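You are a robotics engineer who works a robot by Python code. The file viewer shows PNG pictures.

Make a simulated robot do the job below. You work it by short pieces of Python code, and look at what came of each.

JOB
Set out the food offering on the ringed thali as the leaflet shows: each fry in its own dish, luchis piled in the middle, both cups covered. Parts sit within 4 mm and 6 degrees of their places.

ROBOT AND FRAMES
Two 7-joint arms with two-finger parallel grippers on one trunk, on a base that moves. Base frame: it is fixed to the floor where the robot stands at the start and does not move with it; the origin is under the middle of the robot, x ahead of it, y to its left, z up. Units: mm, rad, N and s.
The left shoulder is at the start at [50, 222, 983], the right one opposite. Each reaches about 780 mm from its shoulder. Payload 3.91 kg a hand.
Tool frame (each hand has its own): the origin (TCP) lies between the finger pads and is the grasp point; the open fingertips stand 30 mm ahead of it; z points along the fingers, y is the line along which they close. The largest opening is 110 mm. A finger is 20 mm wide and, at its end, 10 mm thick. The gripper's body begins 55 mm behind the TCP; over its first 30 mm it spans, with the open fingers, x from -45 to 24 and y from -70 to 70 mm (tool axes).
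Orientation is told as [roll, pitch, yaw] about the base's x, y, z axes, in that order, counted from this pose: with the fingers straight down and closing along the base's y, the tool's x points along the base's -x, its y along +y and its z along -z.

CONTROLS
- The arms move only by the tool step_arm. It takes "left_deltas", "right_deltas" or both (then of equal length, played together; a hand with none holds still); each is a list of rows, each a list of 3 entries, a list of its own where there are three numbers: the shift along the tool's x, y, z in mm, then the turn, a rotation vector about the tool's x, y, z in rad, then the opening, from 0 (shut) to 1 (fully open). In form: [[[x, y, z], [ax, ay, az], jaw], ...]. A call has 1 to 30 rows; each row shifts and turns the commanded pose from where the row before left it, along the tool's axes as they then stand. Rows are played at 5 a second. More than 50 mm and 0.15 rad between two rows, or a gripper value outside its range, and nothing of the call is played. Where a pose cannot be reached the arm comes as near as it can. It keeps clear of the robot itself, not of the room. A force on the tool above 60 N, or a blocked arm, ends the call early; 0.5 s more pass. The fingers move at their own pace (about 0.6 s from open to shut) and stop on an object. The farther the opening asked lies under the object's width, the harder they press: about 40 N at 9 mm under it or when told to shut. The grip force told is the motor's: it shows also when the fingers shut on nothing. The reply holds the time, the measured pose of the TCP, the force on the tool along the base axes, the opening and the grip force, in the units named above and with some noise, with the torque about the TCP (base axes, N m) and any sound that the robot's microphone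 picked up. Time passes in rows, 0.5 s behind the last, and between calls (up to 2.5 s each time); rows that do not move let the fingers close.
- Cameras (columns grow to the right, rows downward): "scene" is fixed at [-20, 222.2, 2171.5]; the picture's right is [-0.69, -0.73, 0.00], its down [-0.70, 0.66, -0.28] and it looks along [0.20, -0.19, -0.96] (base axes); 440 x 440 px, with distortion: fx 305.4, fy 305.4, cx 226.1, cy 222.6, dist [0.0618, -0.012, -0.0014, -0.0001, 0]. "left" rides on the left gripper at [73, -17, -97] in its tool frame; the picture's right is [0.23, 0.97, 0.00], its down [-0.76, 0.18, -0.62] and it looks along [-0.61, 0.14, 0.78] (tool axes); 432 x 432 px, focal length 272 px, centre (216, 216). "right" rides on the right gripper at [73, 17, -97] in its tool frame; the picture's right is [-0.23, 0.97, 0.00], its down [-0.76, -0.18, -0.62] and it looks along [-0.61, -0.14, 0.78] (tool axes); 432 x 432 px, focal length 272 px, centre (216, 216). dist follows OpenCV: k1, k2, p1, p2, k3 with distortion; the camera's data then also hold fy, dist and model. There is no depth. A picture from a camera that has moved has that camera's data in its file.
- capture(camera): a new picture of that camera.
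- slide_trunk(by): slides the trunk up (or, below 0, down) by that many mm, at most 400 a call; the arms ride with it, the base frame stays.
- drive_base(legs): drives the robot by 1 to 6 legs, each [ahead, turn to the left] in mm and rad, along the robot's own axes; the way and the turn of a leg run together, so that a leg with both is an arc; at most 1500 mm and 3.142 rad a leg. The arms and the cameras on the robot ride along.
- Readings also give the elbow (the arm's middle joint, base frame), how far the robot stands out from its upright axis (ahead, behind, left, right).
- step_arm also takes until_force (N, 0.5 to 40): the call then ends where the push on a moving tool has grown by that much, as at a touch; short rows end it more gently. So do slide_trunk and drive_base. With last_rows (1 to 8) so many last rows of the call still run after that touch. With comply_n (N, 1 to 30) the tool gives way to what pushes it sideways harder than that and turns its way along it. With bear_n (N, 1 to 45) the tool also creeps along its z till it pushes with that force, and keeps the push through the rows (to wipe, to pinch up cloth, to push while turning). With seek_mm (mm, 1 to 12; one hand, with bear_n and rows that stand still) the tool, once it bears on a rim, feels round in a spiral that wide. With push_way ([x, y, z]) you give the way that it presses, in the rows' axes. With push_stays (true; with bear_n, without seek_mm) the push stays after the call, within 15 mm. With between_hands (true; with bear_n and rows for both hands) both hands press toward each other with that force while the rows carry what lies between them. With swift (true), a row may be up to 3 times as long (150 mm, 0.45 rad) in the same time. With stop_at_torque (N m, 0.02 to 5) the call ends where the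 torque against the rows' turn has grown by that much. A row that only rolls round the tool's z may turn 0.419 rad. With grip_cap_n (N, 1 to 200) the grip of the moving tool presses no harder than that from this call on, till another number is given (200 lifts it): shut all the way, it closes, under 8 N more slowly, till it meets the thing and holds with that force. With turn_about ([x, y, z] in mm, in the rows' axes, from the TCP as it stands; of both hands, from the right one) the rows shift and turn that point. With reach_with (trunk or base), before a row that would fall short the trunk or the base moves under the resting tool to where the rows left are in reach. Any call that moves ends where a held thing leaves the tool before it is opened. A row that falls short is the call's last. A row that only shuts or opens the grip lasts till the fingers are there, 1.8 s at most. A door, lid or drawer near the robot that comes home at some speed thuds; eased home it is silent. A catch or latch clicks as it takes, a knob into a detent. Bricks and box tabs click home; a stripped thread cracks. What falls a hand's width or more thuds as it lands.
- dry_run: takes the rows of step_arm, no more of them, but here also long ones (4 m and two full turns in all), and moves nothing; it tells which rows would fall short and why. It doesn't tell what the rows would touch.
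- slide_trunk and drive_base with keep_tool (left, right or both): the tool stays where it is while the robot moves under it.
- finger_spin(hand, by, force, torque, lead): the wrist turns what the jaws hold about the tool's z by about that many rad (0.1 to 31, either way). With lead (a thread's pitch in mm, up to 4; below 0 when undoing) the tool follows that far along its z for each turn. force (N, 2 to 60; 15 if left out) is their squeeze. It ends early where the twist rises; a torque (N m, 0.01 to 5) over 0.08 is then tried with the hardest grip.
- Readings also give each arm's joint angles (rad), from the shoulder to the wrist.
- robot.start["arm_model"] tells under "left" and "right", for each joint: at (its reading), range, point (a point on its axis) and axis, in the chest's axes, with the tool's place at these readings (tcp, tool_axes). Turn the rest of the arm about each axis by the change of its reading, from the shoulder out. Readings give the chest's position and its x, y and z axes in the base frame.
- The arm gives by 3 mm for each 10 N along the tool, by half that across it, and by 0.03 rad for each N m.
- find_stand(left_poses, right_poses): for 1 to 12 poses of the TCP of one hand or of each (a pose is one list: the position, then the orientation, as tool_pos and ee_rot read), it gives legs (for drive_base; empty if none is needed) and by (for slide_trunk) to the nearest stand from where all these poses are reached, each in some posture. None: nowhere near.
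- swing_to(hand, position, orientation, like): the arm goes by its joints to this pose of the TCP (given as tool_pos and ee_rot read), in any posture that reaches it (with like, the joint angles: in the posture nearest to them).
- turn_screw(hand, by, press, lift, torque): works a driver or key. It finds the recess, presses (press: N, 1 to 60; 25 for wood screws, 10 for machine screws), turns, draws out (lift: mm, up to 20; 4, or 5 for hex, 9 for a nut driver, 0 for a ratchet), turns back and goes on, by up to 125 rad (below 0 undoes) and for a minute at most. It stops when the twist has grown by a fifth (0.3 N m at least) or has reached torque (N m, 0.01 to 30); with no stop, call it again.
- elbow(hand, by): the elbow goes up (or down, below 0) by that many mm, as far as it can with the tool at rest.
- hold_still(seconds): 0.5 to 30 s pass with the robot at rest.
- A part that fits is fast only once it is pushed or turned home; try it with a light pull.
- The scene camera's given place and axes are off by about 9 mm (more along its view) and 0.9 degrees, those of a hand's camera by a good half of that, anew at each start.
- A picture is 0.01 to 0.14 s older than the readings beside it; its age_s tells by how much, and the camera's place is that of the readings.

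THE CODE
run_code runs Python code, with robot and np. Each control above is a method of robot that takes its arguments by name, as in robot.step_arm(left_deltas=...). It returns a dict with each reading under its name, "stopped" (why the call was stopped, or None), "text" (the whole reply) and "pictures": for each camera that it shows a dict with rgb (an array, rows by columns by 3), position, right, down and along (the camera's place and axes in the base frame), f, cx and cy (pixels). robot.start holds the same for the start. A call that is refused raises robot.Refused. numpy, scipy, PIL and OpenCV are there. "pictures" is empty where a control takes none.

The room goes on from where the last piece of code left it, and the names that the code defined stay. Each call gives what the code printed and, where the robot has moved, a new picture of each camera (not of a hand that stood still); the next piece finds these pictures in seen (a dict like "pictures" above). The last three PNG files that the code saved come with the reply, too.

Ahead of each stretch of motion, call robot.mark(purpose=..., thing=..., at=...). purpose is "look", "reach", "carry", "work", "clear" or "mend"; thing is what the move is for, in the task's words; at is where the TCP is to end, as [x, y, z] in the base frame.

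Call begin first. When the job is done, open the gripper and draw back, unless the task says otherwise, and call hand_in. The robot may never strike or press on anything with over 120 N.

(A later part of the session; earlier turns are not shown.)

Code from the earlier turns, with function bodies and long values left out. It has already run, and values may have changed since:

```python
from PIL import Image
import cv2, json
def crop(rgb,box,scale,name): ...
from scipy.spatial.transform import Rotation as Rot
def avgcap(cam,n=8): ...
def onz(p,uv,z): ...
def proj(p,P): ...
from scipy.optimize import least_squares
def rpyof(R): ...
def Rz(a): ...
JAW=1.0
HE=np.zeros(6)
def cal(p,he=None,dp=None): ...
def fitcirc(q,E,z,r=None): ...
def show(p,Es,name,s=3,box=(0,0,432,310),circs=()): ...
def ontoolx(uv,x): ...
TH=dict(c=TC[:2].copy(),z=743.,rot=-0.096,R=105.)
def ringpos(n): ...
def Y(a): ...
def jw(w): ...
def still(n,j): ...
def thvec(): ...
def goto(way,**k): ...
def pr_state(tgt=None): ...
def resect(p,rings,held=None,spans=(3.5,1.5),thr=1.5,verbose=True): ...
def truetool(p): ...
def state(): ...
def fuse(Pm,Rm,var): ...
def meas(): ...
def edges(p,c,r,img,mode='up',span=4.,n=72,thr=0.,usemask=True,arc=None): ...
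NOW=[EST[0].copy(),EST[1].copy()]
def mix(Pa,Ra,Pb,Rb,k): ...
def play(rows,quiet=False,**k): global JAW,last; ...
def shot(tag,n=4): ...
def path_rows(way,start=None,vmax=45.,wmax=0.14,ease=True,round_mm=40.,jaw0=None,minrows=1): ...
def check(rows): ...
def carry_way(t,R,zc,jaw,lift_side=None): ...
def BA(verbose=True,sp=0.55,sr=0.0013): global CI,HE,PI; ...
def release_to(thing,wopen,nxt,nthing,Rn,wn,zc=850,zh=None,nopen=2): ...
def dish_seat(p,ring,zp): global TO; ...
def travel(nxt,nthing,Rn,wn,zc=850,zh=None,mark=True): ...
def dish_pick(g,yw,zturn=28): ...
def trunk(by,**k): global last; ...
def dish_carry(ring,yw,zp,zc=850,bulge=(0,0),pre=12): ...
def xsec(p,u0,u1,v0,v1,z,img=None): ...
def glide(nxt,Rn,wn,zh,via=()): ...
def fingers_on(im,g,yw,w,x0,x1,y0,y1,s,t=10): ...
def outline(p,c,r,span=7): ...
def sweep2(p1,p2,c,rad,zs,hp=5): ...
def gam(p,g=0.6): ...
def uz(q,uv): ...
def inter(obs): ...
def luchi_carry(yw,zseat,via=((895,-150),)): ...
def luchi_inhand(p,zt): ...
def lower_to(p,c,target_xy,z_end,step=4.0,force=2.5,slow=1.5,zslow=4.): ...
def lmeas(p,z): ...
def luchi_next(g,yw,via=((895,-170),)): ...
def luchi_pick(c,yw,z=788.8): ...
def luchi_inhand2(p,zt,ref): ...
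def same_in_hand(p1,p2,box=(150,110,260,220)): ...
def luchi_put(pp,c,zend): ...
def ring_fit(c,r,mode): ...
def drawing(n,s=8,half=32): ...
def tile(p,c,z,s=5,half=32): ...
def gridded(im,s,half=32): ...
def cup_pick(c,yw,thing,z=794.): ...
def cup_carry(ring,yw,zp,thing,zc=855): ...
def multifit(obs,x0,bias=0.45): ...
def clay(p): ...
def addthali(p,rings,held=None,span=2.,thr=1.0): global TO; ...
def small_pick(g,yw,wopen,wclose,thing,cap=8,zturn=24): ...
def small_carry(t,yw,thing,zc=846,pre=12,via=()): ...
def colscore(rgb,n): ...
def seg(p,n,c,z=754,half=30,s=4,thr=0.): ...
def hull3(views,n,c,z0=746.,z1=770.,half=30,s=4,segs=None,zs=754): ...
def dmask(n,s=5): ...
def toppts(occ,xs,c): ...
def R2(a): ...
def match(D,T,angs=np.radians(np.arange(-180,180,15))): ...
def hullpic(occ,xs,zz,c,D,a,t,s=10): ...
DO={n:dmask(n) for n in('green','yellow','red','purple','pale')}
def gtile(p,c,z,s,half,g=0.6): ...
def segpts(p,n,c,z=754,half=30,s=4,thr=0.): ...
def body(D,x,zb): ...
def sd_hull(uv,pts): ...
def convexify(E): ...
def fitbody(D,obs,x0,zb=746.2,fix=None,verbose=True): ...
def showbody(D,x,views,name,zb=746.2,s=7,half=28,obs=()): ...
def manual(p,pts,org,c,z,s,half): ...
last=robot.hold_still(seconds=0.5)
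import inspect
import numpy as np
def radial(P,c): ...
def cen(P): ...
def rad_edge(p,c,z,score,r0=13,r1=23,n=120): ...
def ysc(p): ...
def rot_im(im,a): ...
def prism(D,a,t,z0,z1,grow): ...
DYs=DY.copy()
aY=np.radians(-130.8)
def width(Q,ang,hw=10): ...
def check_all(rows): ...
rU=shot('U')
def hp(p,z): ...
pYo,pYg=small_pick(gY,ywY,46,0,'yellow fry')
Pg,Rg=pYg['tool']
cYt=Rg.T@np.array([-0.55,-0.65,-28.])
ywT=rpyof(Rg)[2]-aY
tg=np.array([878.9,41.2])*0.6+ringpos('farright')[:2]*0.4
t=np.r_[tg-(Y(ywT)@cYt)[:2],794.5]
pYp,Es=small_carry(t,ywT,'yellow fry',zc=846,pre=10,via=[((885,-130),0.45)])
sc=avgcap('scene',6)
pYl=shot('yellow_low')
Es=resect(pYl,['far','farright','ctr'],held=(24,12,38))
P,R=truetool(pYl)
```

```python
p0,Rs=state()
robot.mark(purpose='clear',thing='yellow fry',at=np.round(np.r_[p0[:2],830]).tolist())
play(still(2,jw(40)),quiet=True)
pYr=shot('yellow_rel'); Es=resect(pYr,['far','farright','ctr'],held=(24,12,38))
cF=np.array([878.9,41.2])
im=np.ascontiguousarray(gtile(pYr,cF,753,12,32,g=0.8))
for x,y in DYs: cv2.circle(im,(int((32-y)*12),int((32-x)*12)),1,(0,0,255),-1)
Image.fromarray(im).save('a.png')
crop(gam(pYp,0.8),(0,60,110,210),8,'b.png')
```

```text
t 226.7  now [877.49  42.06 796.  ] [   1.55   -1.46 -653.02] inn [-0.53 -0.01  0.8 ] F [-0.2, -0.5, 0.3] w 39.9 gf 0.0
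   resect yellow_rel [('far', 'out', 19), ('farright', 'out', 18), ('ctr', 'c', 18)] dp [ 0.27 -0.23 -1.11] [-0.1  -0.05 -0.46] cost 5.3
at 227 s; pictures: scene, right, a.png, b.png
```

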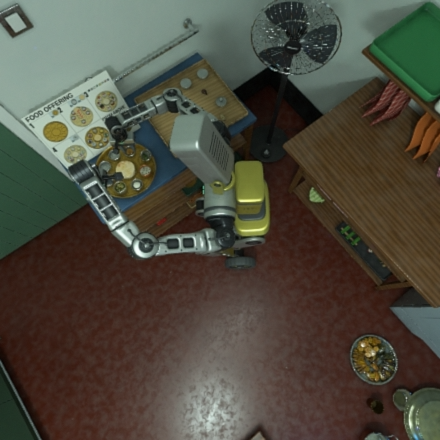

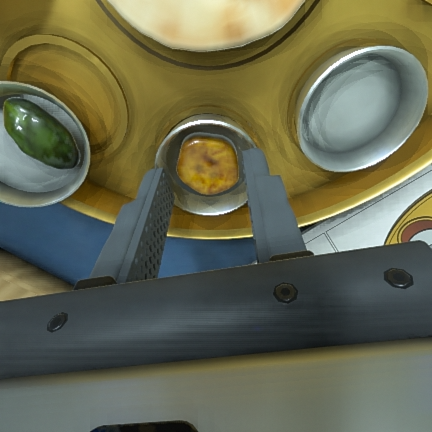

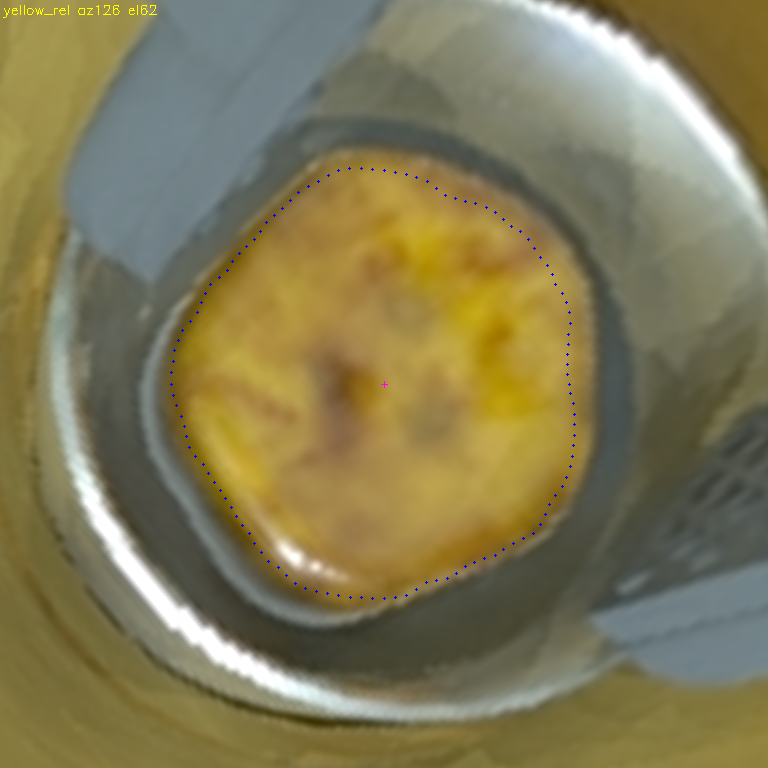

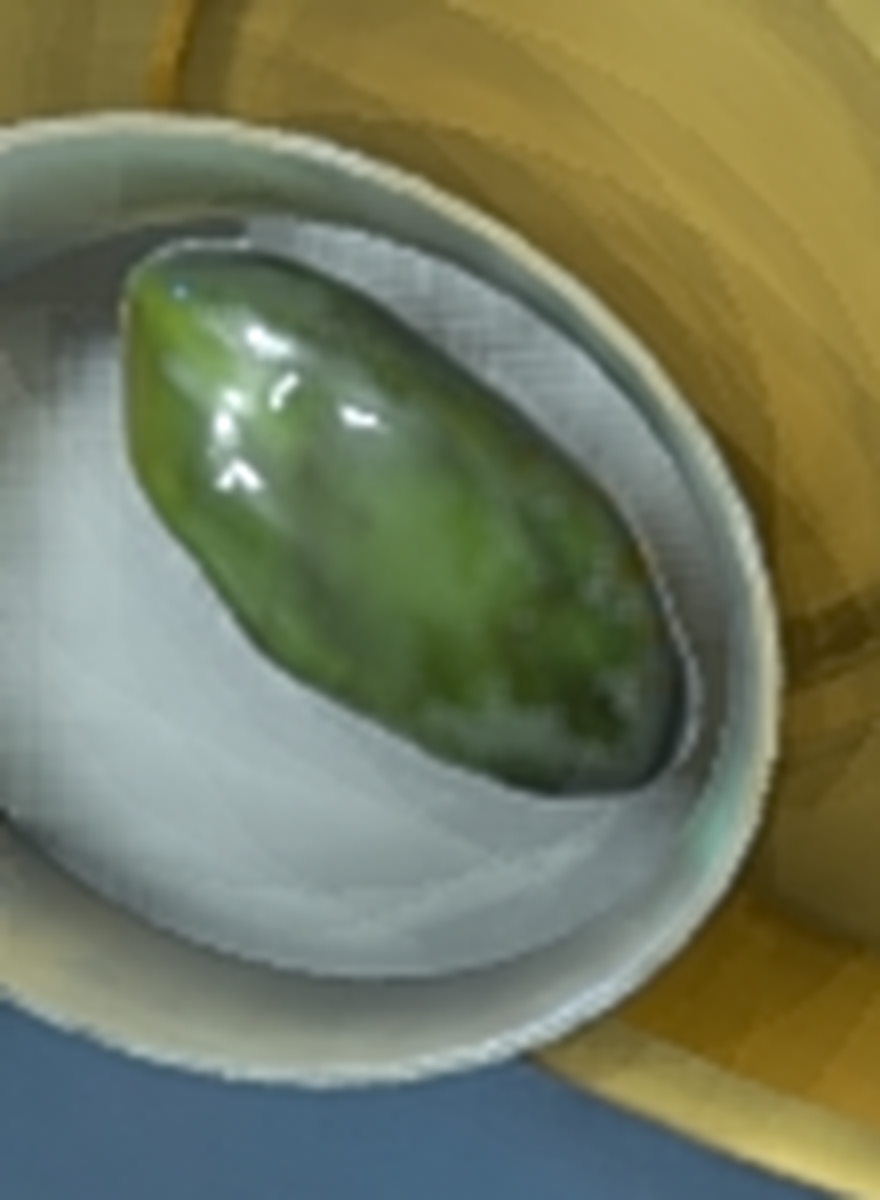

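```python
def circ3(c,n,r,a):
    n=n/np.linalg.norm(n); u=np.cross([0,1,0],n); u/=np.linalg.norm(u); v=np.cross(n,u)
    return c+r*(np.cos(a)[:,None]*u+np.sin(a)[:,None]*v)
def fit3(obs,x0,r=None,verbose=True):
    an=np.linspace(0,2*np.pi,180,endpoint=False)
    def f(x):
        P=circ3(x[:3],np.r_[x[3:5],1],x[5] if r is None else r,an)
        return np.concatenate([sd_hull(proj(cal(p),P),E) for p,E in obs])
    x0=np.array(x0,float)[:6 if r is None else 5]
    s=least_squares(f,x0,loss='soft_l1',f_scale=0.4,jac=lambda y:np.stack([(f(y+d)-f(y-d))/(2*d.sum()) for d in np.diag([.1,.1,.1,.004,.004,.1][:len(y)])],1))
    if verbose: print(np.round(s.x,3),'tilt %.1f dir %.0f'%(np.degrees(np.arctan(np.hypot(*s.x[3:5]))),np.degrees(np.arctan2(s.x[4],s.x[3]))),'rms px %.2f'%np.sqrt(np.mean(s.fun**2)))
    return s.x
pts=np.array([(0,124),(80,114),(150,112),(230,120),(300,137),(400,178),(480,225),(560,285),(640,360),(700,430),(750,510),(775,600),(783,680),(777,760),(750,845),(700,925),(630,990),(540,1045),(440,1075),(340,1086),(240,1082),(140,1058),(60,1025),(0,985)])/8+[0,60]-.5
crop(gam(pYp,0.8),(285,30,430,175),8,'a.png')
for r in (26.5,27.5,28.5,29.5): fit3([(pYp,pts)],[800,-5,770,0,0.3],r)
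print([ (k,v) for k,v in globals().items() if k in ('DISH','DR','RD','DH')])
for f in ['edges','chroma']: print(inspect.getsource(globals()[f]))
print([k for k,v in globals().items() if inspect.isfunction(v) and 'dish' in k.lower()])
```

```text
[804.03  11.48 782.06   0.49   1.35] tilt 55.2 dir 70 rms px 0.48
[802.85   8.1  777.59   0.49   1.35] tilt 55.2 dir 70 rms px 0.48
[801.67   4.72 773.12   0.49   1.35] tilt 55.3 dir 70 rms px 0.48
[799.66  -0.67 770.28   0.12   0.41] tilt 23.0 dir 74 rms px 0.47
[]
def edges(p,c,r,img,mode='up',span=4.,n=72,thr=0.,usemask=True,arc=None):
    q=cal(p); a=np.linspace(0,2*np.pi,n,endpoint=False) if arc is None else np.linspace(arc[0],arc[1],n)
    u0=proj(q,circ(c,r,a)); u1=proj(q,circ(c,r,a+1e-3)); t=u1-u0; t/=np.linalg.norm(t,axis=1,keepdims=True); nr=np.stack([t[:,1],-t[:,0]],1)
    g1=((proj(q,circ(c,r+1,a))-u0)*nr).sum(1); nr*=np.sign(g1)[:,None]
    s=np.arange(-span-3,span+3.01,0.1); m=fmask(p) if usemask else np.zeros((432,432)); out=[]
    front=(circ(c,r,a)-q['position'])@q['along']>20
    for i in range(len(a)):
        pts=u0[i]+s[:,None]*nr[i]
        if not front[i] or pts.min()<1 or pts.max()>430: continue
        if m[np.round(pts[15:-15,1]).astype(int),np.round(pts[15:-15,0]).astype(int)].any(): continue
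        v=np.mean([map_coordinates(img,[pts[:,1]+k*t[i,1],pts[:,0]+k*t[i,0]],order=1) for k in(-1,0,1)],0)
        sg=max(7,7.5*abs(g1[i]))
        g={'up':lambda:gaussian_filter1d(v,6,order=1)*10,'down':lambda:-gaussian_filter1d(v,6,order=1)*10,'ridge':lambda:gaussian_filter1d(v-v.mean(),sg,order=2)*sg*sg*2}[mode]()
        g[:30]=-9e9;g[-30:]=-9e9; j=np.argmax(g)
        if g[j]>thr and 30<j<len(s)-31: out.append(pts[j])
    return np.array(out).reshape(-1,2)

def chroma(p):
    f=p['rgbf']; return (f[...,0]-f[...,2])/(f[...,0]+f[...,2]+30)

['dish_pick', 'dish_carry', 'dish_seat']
at 227 s; pictures: a.png
```

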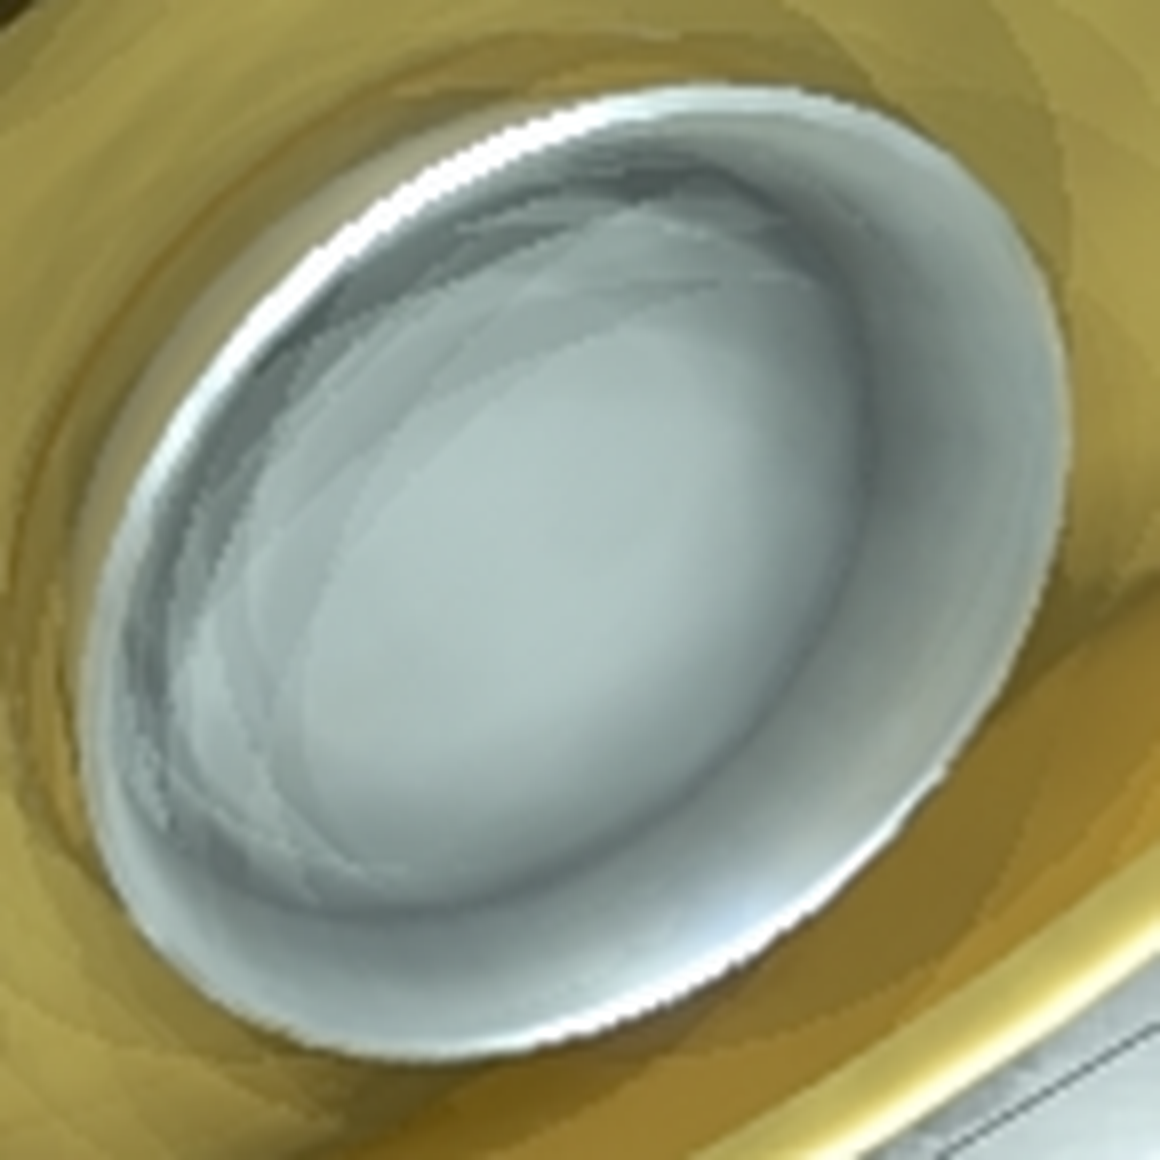

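```python
pf=np.array([(740,83),(820,91),(900,120),(970,175),(1025,255),(1060,345),(1071,430),(1058,540),(1022,645),(960,755),(890,845),(800,925),(700,985),(600,1030),(500,1058),(420,1064),(330,1052),(240,1018),(160,955),(105,865),(82,770),(88,660),(122,530),(175,420),(245,325),(330,240),(420,175),(520,125),(620,95)])/8+[285,30]-.5
for r in (27,27.5,28,28.5): xf=fit3([(pYp,pf)],[914.7,111.4,764,0,0],r)
flo=np.array([(720,170),(790,215),(845,290),(868,380),(866,480),(838,580),(785,680),(710,770),(620,845),(520,895),(420,915),(320,912),(240,880)])/8+[285,30]-.5
for z in (747,748,749): print(z,fitcirc(cal(pYp),flo,z))
for r in (27.5,28,28.5): fit3([(pYp,pts)],[802,5,774,0.12,0.4],r)
```

```text
[905.8  110.1  769.59  -1.62  -0.23] tilt 58.6 dir -172 rms px 0.26
[910.76 110.85 769.24  -0.     0.01] tilt 0.8 dir 99 rms px 0.26
[912.13 111.03 766.86  -0.     0.01] tilt 0.8 dir 99 rms px 0.26
[913.5  111.21 764.47  -0.     0.01] tilt 0.8 dir 99 rms px 0.26
747 (array([915.61, 111.56, 747.  ]), np.float64(24.609039821723993), np.float64(0.08909323400375513))
748 (array([915.08, 111.5 , 748.  ]), np.float64(24.44863100254657), np.float64(0.08853481359082949))
749 (array([914.56, 111.43, 749.  ]), np.float64(24.288223931554512), np.float64(0.08797617354684562))
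[802.85   8.1  777.59   0.49   1.35] tilt 55.3 dir 70 rms px 0.48
[802.26   6.41 775.36   0.49   1.35] tilt 55.2 dir 70 rms px 0.48
[801.73   4.68 773.04   0.51   1.36] tilt 55.4 dir 69 rms px 0.47
at 227 s; pictures: none, as the robot has not moved
```

```python
flo2=np.array([(0,812),(60,868),(140,922),(220,957),(300,973),(400,977),(480,968),(550,942),(0,285),(80,243),(160,222),(250,215),(330,222),(400,240),(480,275),(560,330),(630,400),(690,490),(720,570)])/8+[0,60]-.5
an=np.linspace(0,2*np.pi,180,endpoint=False)
def dishcirc(x,rr=28.9,rf=24.3,h=13.6):
    n=np.r_[x[3:5],1]; n/=np.linalg.norm(n); return circ3(x[:3],n,rr,an),circ3(x[:3]-n*h,n,rf,an)
def fitdish(obs,x0):
    def f(x):
        A,B=dishcirc(x); r=[]
        for p,E,F in obs:
            r.append(sd_hull(proj(cal(p),A),E))
            if F is not None: r.append(0.6*sd_hull(proj(cal(p),B),F))
        return np.concatenate(r)
    s=least_squares(f,np.array(x0,float),loss='soft_l1',f_scale=0.4,jac=lambda y:np.stack([(f(y+d)-f(y-d))/(2*d.sum()) for d in np.diag([.1,.1,.1,.004,.004])],1))
    print(np.round(s.x,3),'tilt %.1f dir %.0f'%(np.degrees(np.arctan(np.hypot(*s.x[3:5]))),np.degrees(np.arctan2(s.x[4],s.x[3]))),'rms px %.2f'%np.sqrt(np.mean(s.fun**2))); return s.x
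fitdish([(pYp,pf,flo)],[914.7,111.4,763,0,0])
for x0 in ([800,0,771,0.12,0.4],[801,4,773,.3,.8],[801,4,773,.5,1.3]): xd=fitdish([(pYp,pts,flo2)],x0)
def showdish(p,x,name,box,s=6,g=0.8):
    im=np.array(Image.fromarray(gam(p,g)).crop(box).resize(((box[2]-box[0])*s,(box[3]-box[1])*s),Image.BICUBIC))
    for C,col in zip(dishcirc(x),((255,0,0),(0,0,255))):
        for u,v in proj(cal(p),C[::3]): cv2.circle(im,(int((u+.5-box[0])*s),int((v+.5-box[1])*s)),1,col,-1)
    if name: Image.fromarray(im).save(name)
    return im
Image.fromarray(np.hstack([showdish(p,xd,None,(0,55,110,215)) for p in (pYp,pYr)])).save('a.png')
```

```text
[914.57 111.34 762.6   -0.     0.01] tilt 0.3 dir 93 rms px 0.29
[800.28   1.4  772.57   0.07   0.45] tilt 24.4 dir 81 rms px 0.59
[800.28   1.4  772.58   0.07   0.45] tilt 24.4 dir 81 rms px 0.59
[800.28   1.4  772.57   0.07   0.45] tilt 24.4 dir 81 rms px 0.59
at 227 s; pictures: a.png
```

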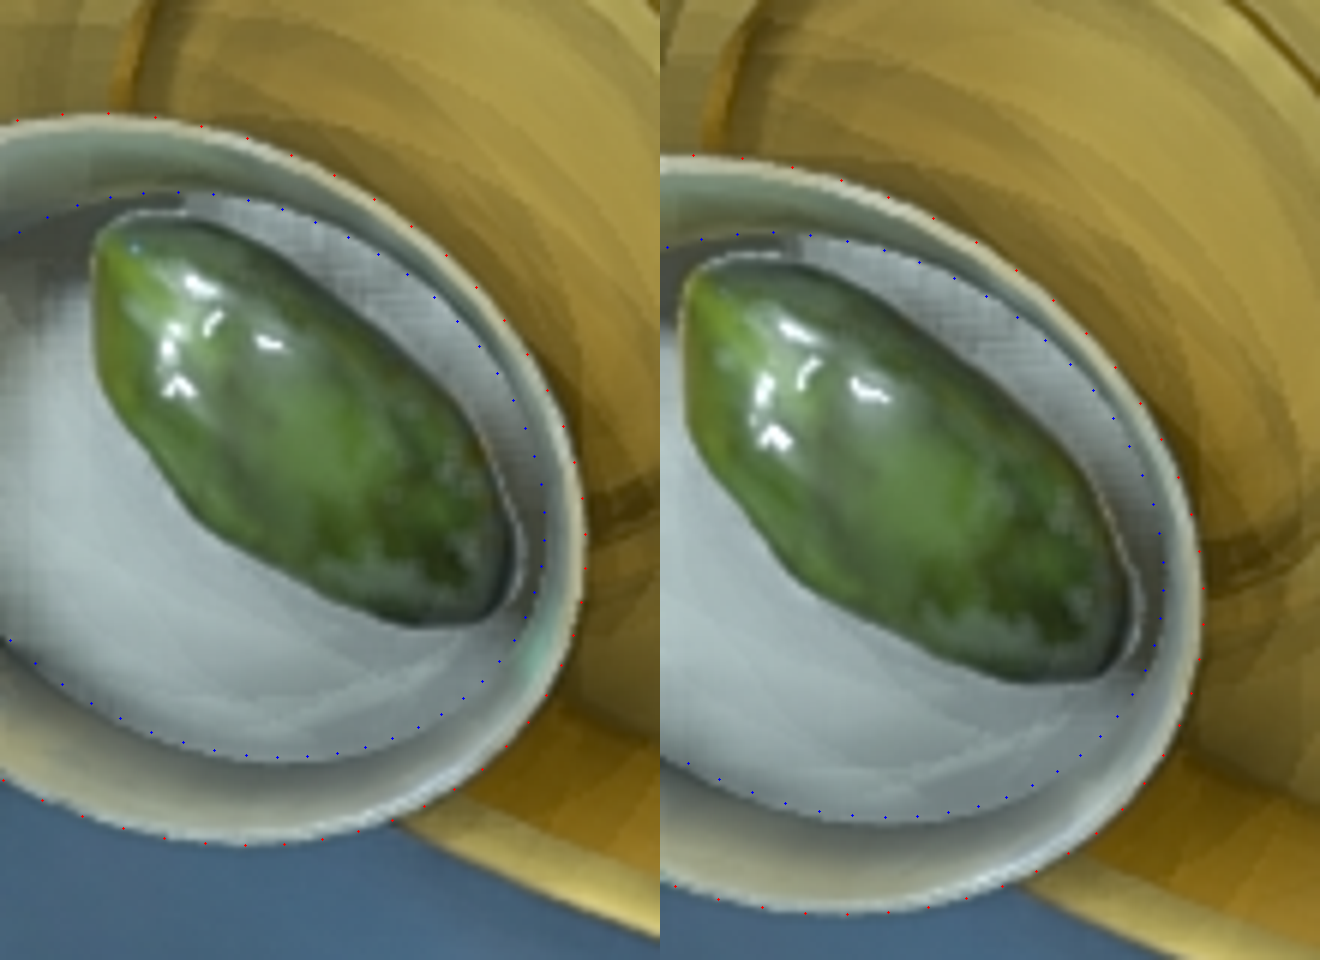

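```python
def dishframe(x):
    n=np.r_[x[3:5],1]; n/=np.linalg.norm(n); ax=np.cross([0,0,1],n); Rd=Rot.from_rotvec(ax/np.linalg.norm(ax)*np.arccos(n[2])).as_matrix(); return x[:3].copy(),Rd
def in_frame(p,o,Rd,z0=762.6):
    """picture p as seen in a frame in which the dish is level with rim centre (0,0,z0)"""
    q=dict(cal(p)); q['position']=Rd.T@(q['position']-o)+[0,0,z0]
    for k in('right','down','along'): q[k]=Rd.T@q[k]
    Rt=Rd.T@p['Rt']; q['Rt']=Rt; q['dp']=np.zeros(6)
    # undo the hand-eye correction, which cal() adds again
    dR=Rot.from_rotvec(Rt@HE[3:6]).as_matrix(); q['position']=q['position']-Rt@HE[:3]
    for k in('right','down','along'): q[k]=dR.T@q[k]
    return q
o,Rd=dishframe(xd); q=in_frame(pYp,o,Rd)
gp=np.array([(125,300),(140,268),(185,248),(250,250),(310,268),(380,305),(450,358),(520,412),(590,472),(640,550),(672,620),(692,680),(688,740),(660,782),(610,797),(540,793),(460,765),(380,722),(300,680),(250,635),(200,565),(150,505),(127,450),(122,380)])/8+[0,60]-.5
x=fitbody(DO['green'],[(q,gp)],[0,0,5,4.4,14.5,-0.3],zb=748.6,fix=[4.2,14.5,-0.2])
showbody(DO['green'],x,[q],'a.png',zb=748.6,s=10,half=34,obs=[(q,gp)])
n=Rd[:,2]; ywD=np.arctan2(xd[4],xd[3])-np.pi; Rg_=Rd@Y(ywD); gD=o+n*(30-9.5); print(gD,ywD,rpyof(Rg_))
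p0,Rs=state()
way=[(np.r_[p0[:2],828],Rs,jw(48)),(gD+n*45,Rg_,jw(76))]
rows,ps=path_rows(way,round_mm=25,vmax=36); r2_,_=path_rows([(gD,Rg_,jw(76))],start=ps[-1],vmax=20)
print(len(rows),robot.dry_run(right_deltas=rows+r2_)['text'])
```

```text
a -8.8 deg t [2.56 8.06] ze,zt,grow [ 4.2 14.5 -0.2] rms 0.49
[801.62   9.77 791.24] -1.7302042308773347 [ 0.   -0.43 -1.73]
13 every row is in reach
at 227 s; pictures: scene, a.png
```

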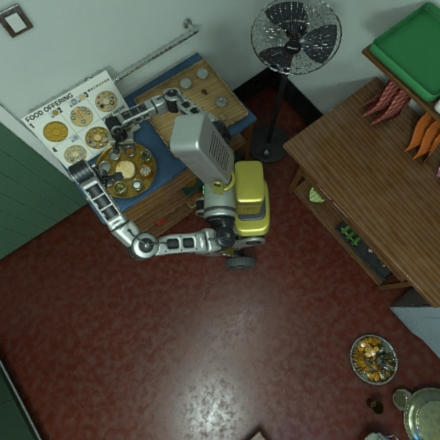

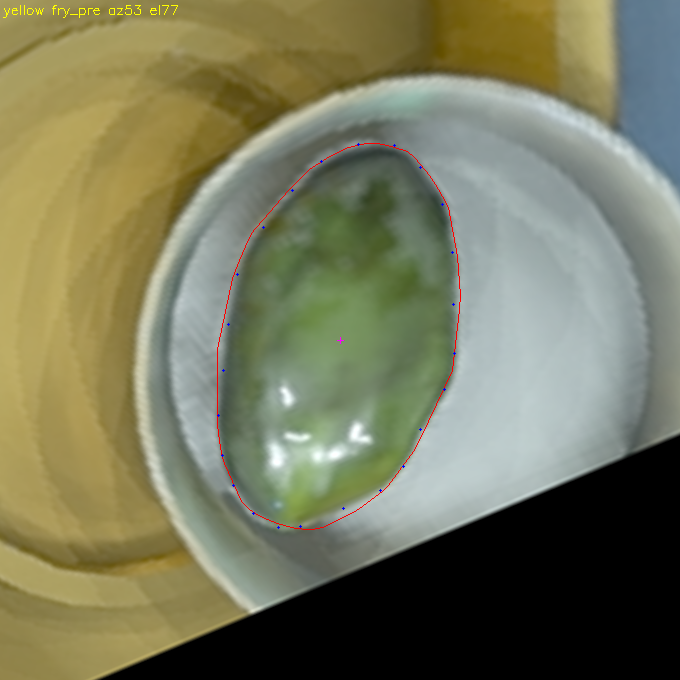

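```python
robot.mark(purpose='mend',thing='right dish',at=np.round(gD).tolist())
check(rows); play(rows)
pV=shot('V'); Es=resect(pV,['right','farright','nearright','ctr'])
im=showdish(pV,xd,'a.png',(120,60,280,220),s=7)
show(pV,Es,'b.png')
```

```text
t 229.7  now [804.31  28.29 832.42] [    0.16  -428.64 -1729.78] inn [-0.44  0.28  0.33] F [-0.1, 0.9, 0.0] w 75.9 gf 0.0
     q [1.625, 0.7, -1.775, 1.447, -1.438, 1.833, 0.168] elbow [797.3, -178.3, 1052.8] chest z 1041.2
   resect V [('right', 'out', 24), ('nearright', 'out', 23)] dp [0.14 0.8  0.48] [0.29 0.22 0.08] cost 3.6
at 230 s; pictures: scene, right, a.png, b.png
```

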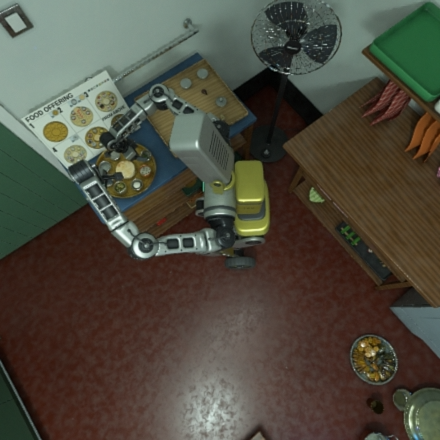

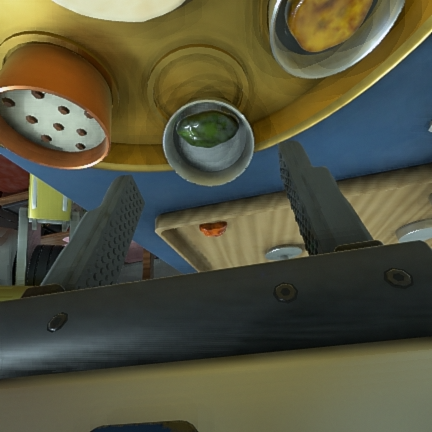

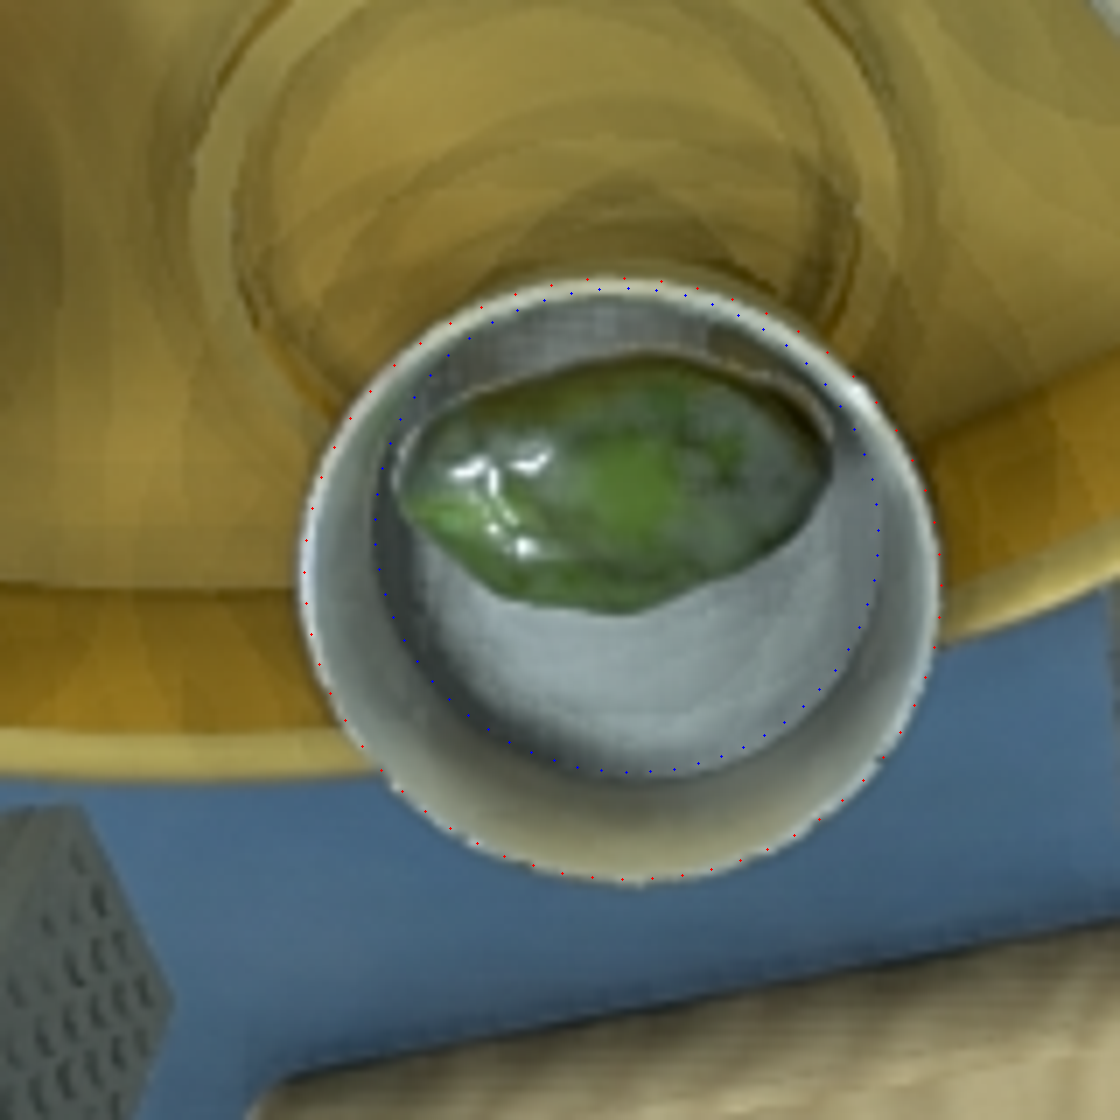

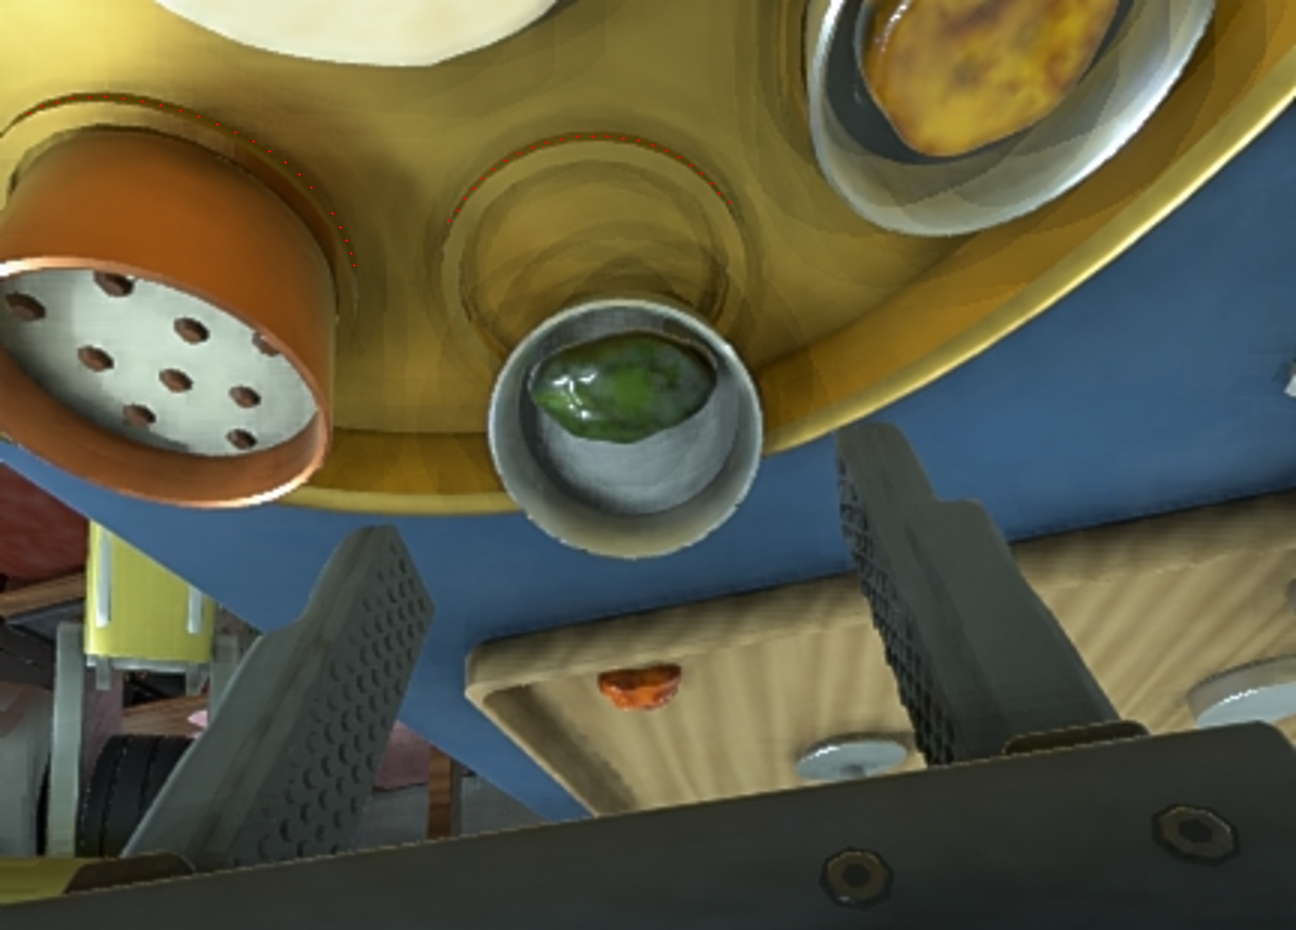

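```python
rv=np.array([(610,275),(690,284),(770,313),(840,363),(897,428),(931,505),(941,580),(932,660),(900,738),(845,803),(775,852),(700,879),(625,886),(550,875),(475,848),(405,797),(350,728),(312,650),(298,575),(306,500),(335,432),(385,370),(450,320),(530,287)])/7+[120,60]-.5
fv=np.array([(372,540),(385,610),(425,680),(490,738),(560,768),(640,778),(720,764),(790,725),(845,660),(875,580),(878,500)])/7+[120,60]-.5
x1=fitdish([(pV,rv,fv)],xd); x2=fitdish([(pV,rv,fv),(pYp,pts,flo2)],xd)
o,Rd=dishframe(x2); n=Rd[:,2]; ywD=np.arctan2(x2[4],x2[3])-np.pi; Rg_=Rd@Y(ywD)
gD=o+n*(30-9.0)
# thali rim from this picture: top outer edge
e=np.array([(30,779),(200,778),(340,775),(960,640),(1060,605)])/7+[120,60]-.5
for z in (760,762,764): print(z,np.linalg.norm(onz(cal(pV),e,z)[:,:2]-TH['c'],axis=1))
def finger_pts(g,R,w):
    L=[]
    for sg in(-1,1):
        for zt in np.arange(30,-56,-3):
            th=10 if zt>12 else 16
            for sx in(-10,-5,0,5,10):
                for d in(0,th): L.append(g+R@[sx,sg*(w/2+d),zt])
    return np.array(L)
F=finger_pts(gD,Rg_,70); k=F[:,2]<784; print('to clay cup',np.linalg.norm(F[k,:2]-[733,55.5],axis=1).min()-29.2)
tips=F[np.abs((F-gD)@Rg_[:,2]-30)<.1]; print(np.c_[np.linalg.norm(tips[:,:2]-TH['c'],axis=1),tips[:,2]][[0,1,8,9,10,11,18,19]])
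P,R=truetool(pV); print('true-now',P-NOW[0],'true-est',P-state()[0],gD)
```

```text
[800.43   2.54 773.69   0.07   0.47] tilt 25.3 dir 82 rms px 0.21
[800.28   1.65 772.78   0.08   0.48] tilt 25.7 dir 81 rms px 0.53
760 [155.38 154.33 154.7  154.27 154.94]
762 [152.68 151.69 152.09 151.86 152.55]
764 [149.99 149.05 149.48 149.45 150.16]
to clay cup 6.718877621310117
[[136.42 769.02]
 [138.84 769.02]
 [118.85 760.33]
 [121.62 760.33]
 [139.8  769.02]
 [143.11 769.02]
 [122.73 760.33]
 [126.47 760.33]]
true-now [0.14 0.81 0.46] true-est [-0.02  0.91  0.58] [801.78  10.64 791.7 ]
at 230 s; pictures: none, as the robot has not moved
```

```python
robot.mark(purpose='mend',thing='right dish',at=np.round(gD).tolist())
gc=gD-np.array([0.05,0.6,0.3])
rows,_=path_rows([(gc+n*22,Rg_,jw(70)),(gc,Rg_,jw(70))],vmax=16,round_mm=8); check(rows); play(rows,quiet=True)
pW=shot('W'); showdish(pW,x2,'a.png',(110,70,310,270),s=5)
play(still(2,jw(48)),grip_cap_n=15,quiet=True)
pX=shot('X'); showdish(pX,x2,'b.png',(110,70,310,270),s=5)
```

```text
t 231.2  now [801.87   9.57 790.63] [   -1.19  -449.78 -1737.02] inn [ 0.24 -0.78 -1.27] F [-0.5, 0.0, -0.3] w 69.8 gf 0.1
t 233.1  now [801.69   9.77 790.46] [   -0.72  -449.77 -1737.16] inn [-0.16 -0.13 -1.03] F [0.0, -0.5, -0.1] w 56.4 gf 12.0
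at 233 s; pictures: scene, right, a.png, b.png
```

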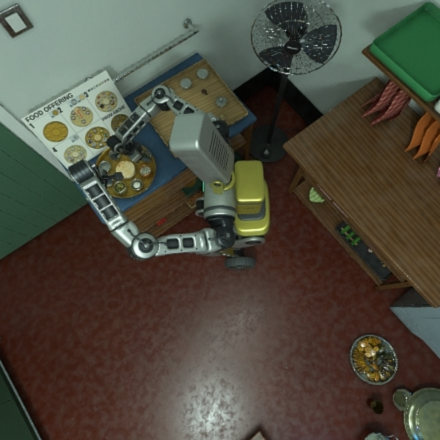

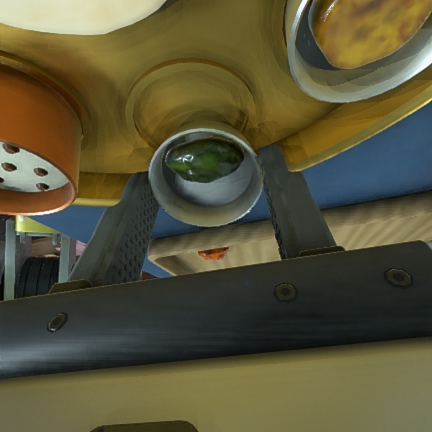

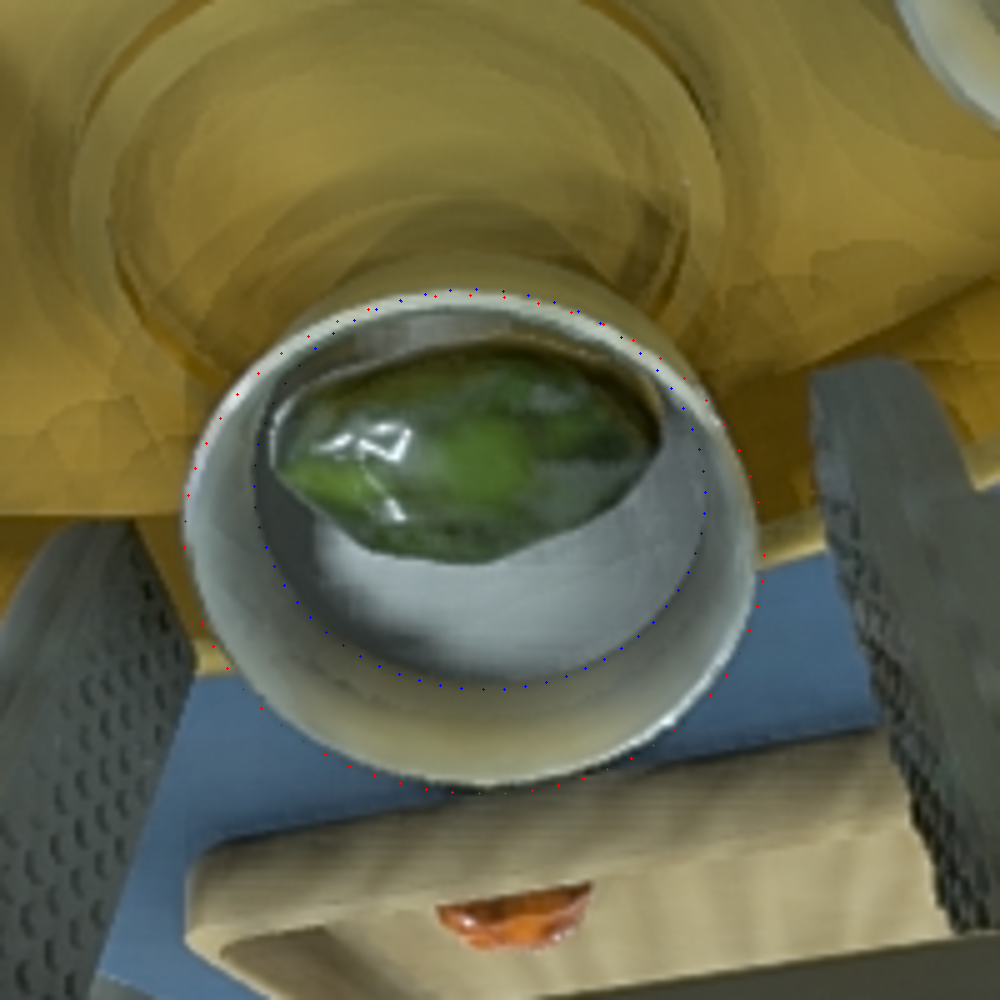

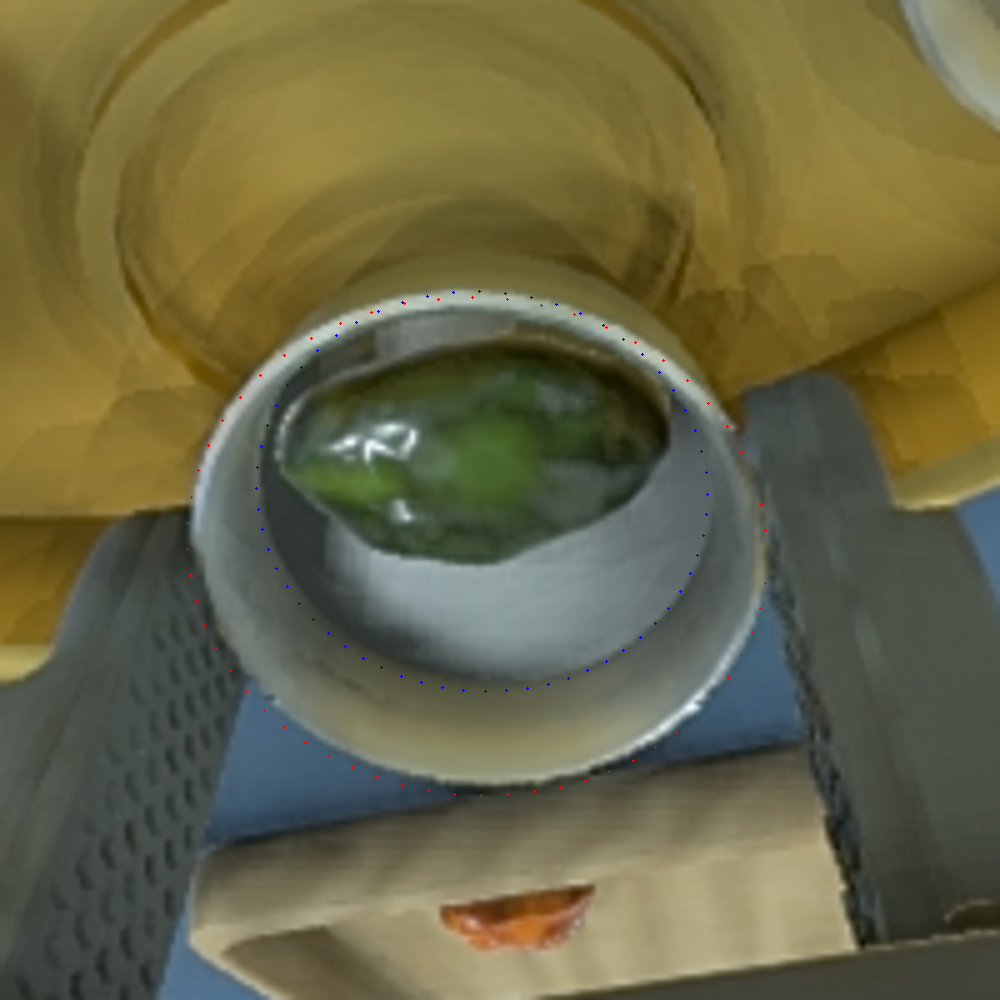

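```python
rx=np.array([(470,289),(540,297),(610,323),(675,365),(725,420),(755,480),(765,545),(755,615),(720,680),(665,733),(600,766),(520,783),(450,780),(380,763),(310,727),(255,682),(215,620),(194,555),(194,490),(218,425),(265,368),(325,325),(395,297)])/5+[110,70]-.5
fx=np.array([(262,490),(275,550),(310,603),(370,650),(440,675),(510,682),(580,668),(645,632),(690,578),(710,520)])/5+[110,70]-.5
gx=np.array([(280,440),(290,410),(330,385),(390,365),(450,345),(510,335),(570,345),(630,365),(660,392),(671,430),(655,468),(615,505),(565,530),(520,552),(480,564),(420,560),(370,548),(330,517),(290,483)])/5+[110,70]-.5
x3=fitdish([(pX,rx,fx)],x2); o,Rd=dishframe(x3); Pt,Rt=pX['tool']
cD=Rt.T@(o-Pt); nD=Rt.T@Rd[:,2]; print('in hand',cD,nD)
q=in_frame(pX,o,Rd); xg=fitbody(DO['green'],[(q,gx)],[-0.15,2,8,4.4,14.5,-0.3],zb=748.6,fix=[4.2,14.5,-0.2])
o1,Rd1=dishframe(x1); qv=in_frame(pV,o1,Rd1)
gv=np.array([(395,480),(410,440),(450,408),(510,385),(580,362),(650,350),(720,365),(780,385),(820,418),(834,460),(815,505),(775,548),(720,578),(670,602),(620,615),(560,610),(500,597),(455,560),(412,520)])/7+[120,60]-.5
xg2=fitbody(DO['green'],[(qv,gv)],[-0.15,2,8,4.4,14.5,-0.3],zb=748.6,fix=[4.2,14.5,-0.2])
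showbody(DO['green'],xg,[q,qv],'a.png',zb=748.6,s=9,half=32,obs=[(q,gx),(qv,gv)])
Rlev=Rd.T@Rt; print(rpyof(Rlev))
```

```text
[800.16   0.84 771.08   0.05   0.49] tilt 26.0 dir 84 rms px 0.26
in hand [ 0.27 -0.02 21.39] [ 0.   -0.03 -1.  ]
a -5.7 deg t [2.22 8.21] ze,zt,grow [ 4.2 14.5 -0.2] rms 0.62
a -7.6 deg t [2.16 7.96] ze,zt,grow [ 4.2 14.5 -0.2] rms 0.56
[-0.03  0.   -1.73]
at 233 s; pictures: a.png
```

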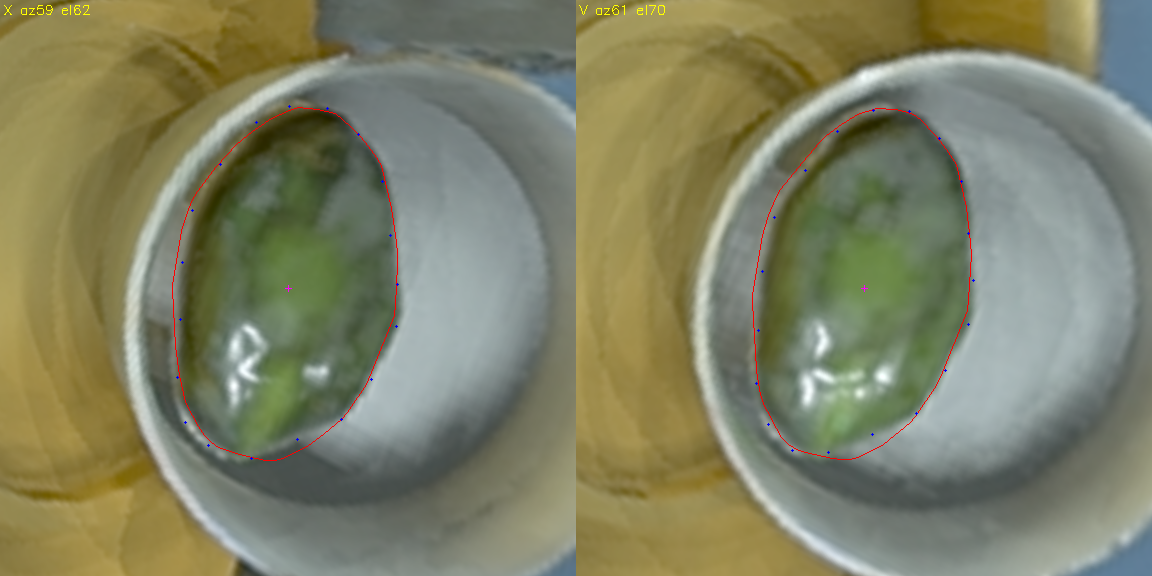

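```python
ywD2=-1.73+np.radians(7); RL=Rz(np.radians(7))@Rot.from_matrix([Rlev,Y(-1.73)]).mean().as_matrix()
rp=ringpos('right'); tD=np.r_[rp[:2],762.6]-RL@cD; print(tD,rpyof(RL))
robot.mark(purpose='mend',thing='right dish',at=np.round(tD).tolist())
p0,Rs=state()
rows,ps=path_rows([(p0+[0,3,11],mix(p0,Rs,p0,RL,0.15)[1],JAW),(tD+[0,0,17],mix(p0,Rs,p0,RL,0.8)[1],JAW),(tD+[0,0,9],RL,JAW)],vmax=16,wmax=0.09,round_mm=14); check(rows); print(len(rows)); play(rows)
pZ=shot('right_pre2'); Es=resect(pZ,['right','farright','nearright','ctr'],held=(31,17,36))
P,R=truetool(pZ); nn=-R[:,2]; xz=np.r_[P+R@cD,0,0]
showdish(pZ,xz,'a.png',(110,70,310,270),s=5); show(pZ,Es,'b.png'); print(xz,rp)
```

```text
[803.25  18.82 783.99] [-0.01  0.   -1.61]
9
t 235.4  now [802.67  18.75 793.39] [  -13.93     4.22 -1608.51] inn [-0.96 -0.11  0.67] F [0.3, 0.7, -0.3] w 56.4 gf 11.6
     q [1.529, 1.002, -1.705, 1.791, -1.616, 1.403, 0.098] elbow [801.1, -264.6, 1028.4] chest z 1041.1
   resect right_pre2 [('right', 'out', 24), ('farright', 'out', 19), ('nearright', 'out', 16), ('ctr', 'c', 16)] dp [-0.16 -0.35 -0.35] [-0.26  0.12 -2.02] cost 8.8
[802.06  18.79 771.68   0.     0.  ] [802.94  19.14 744.69]
at 235 s; pictures: scene, right, a.png, b.png
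```

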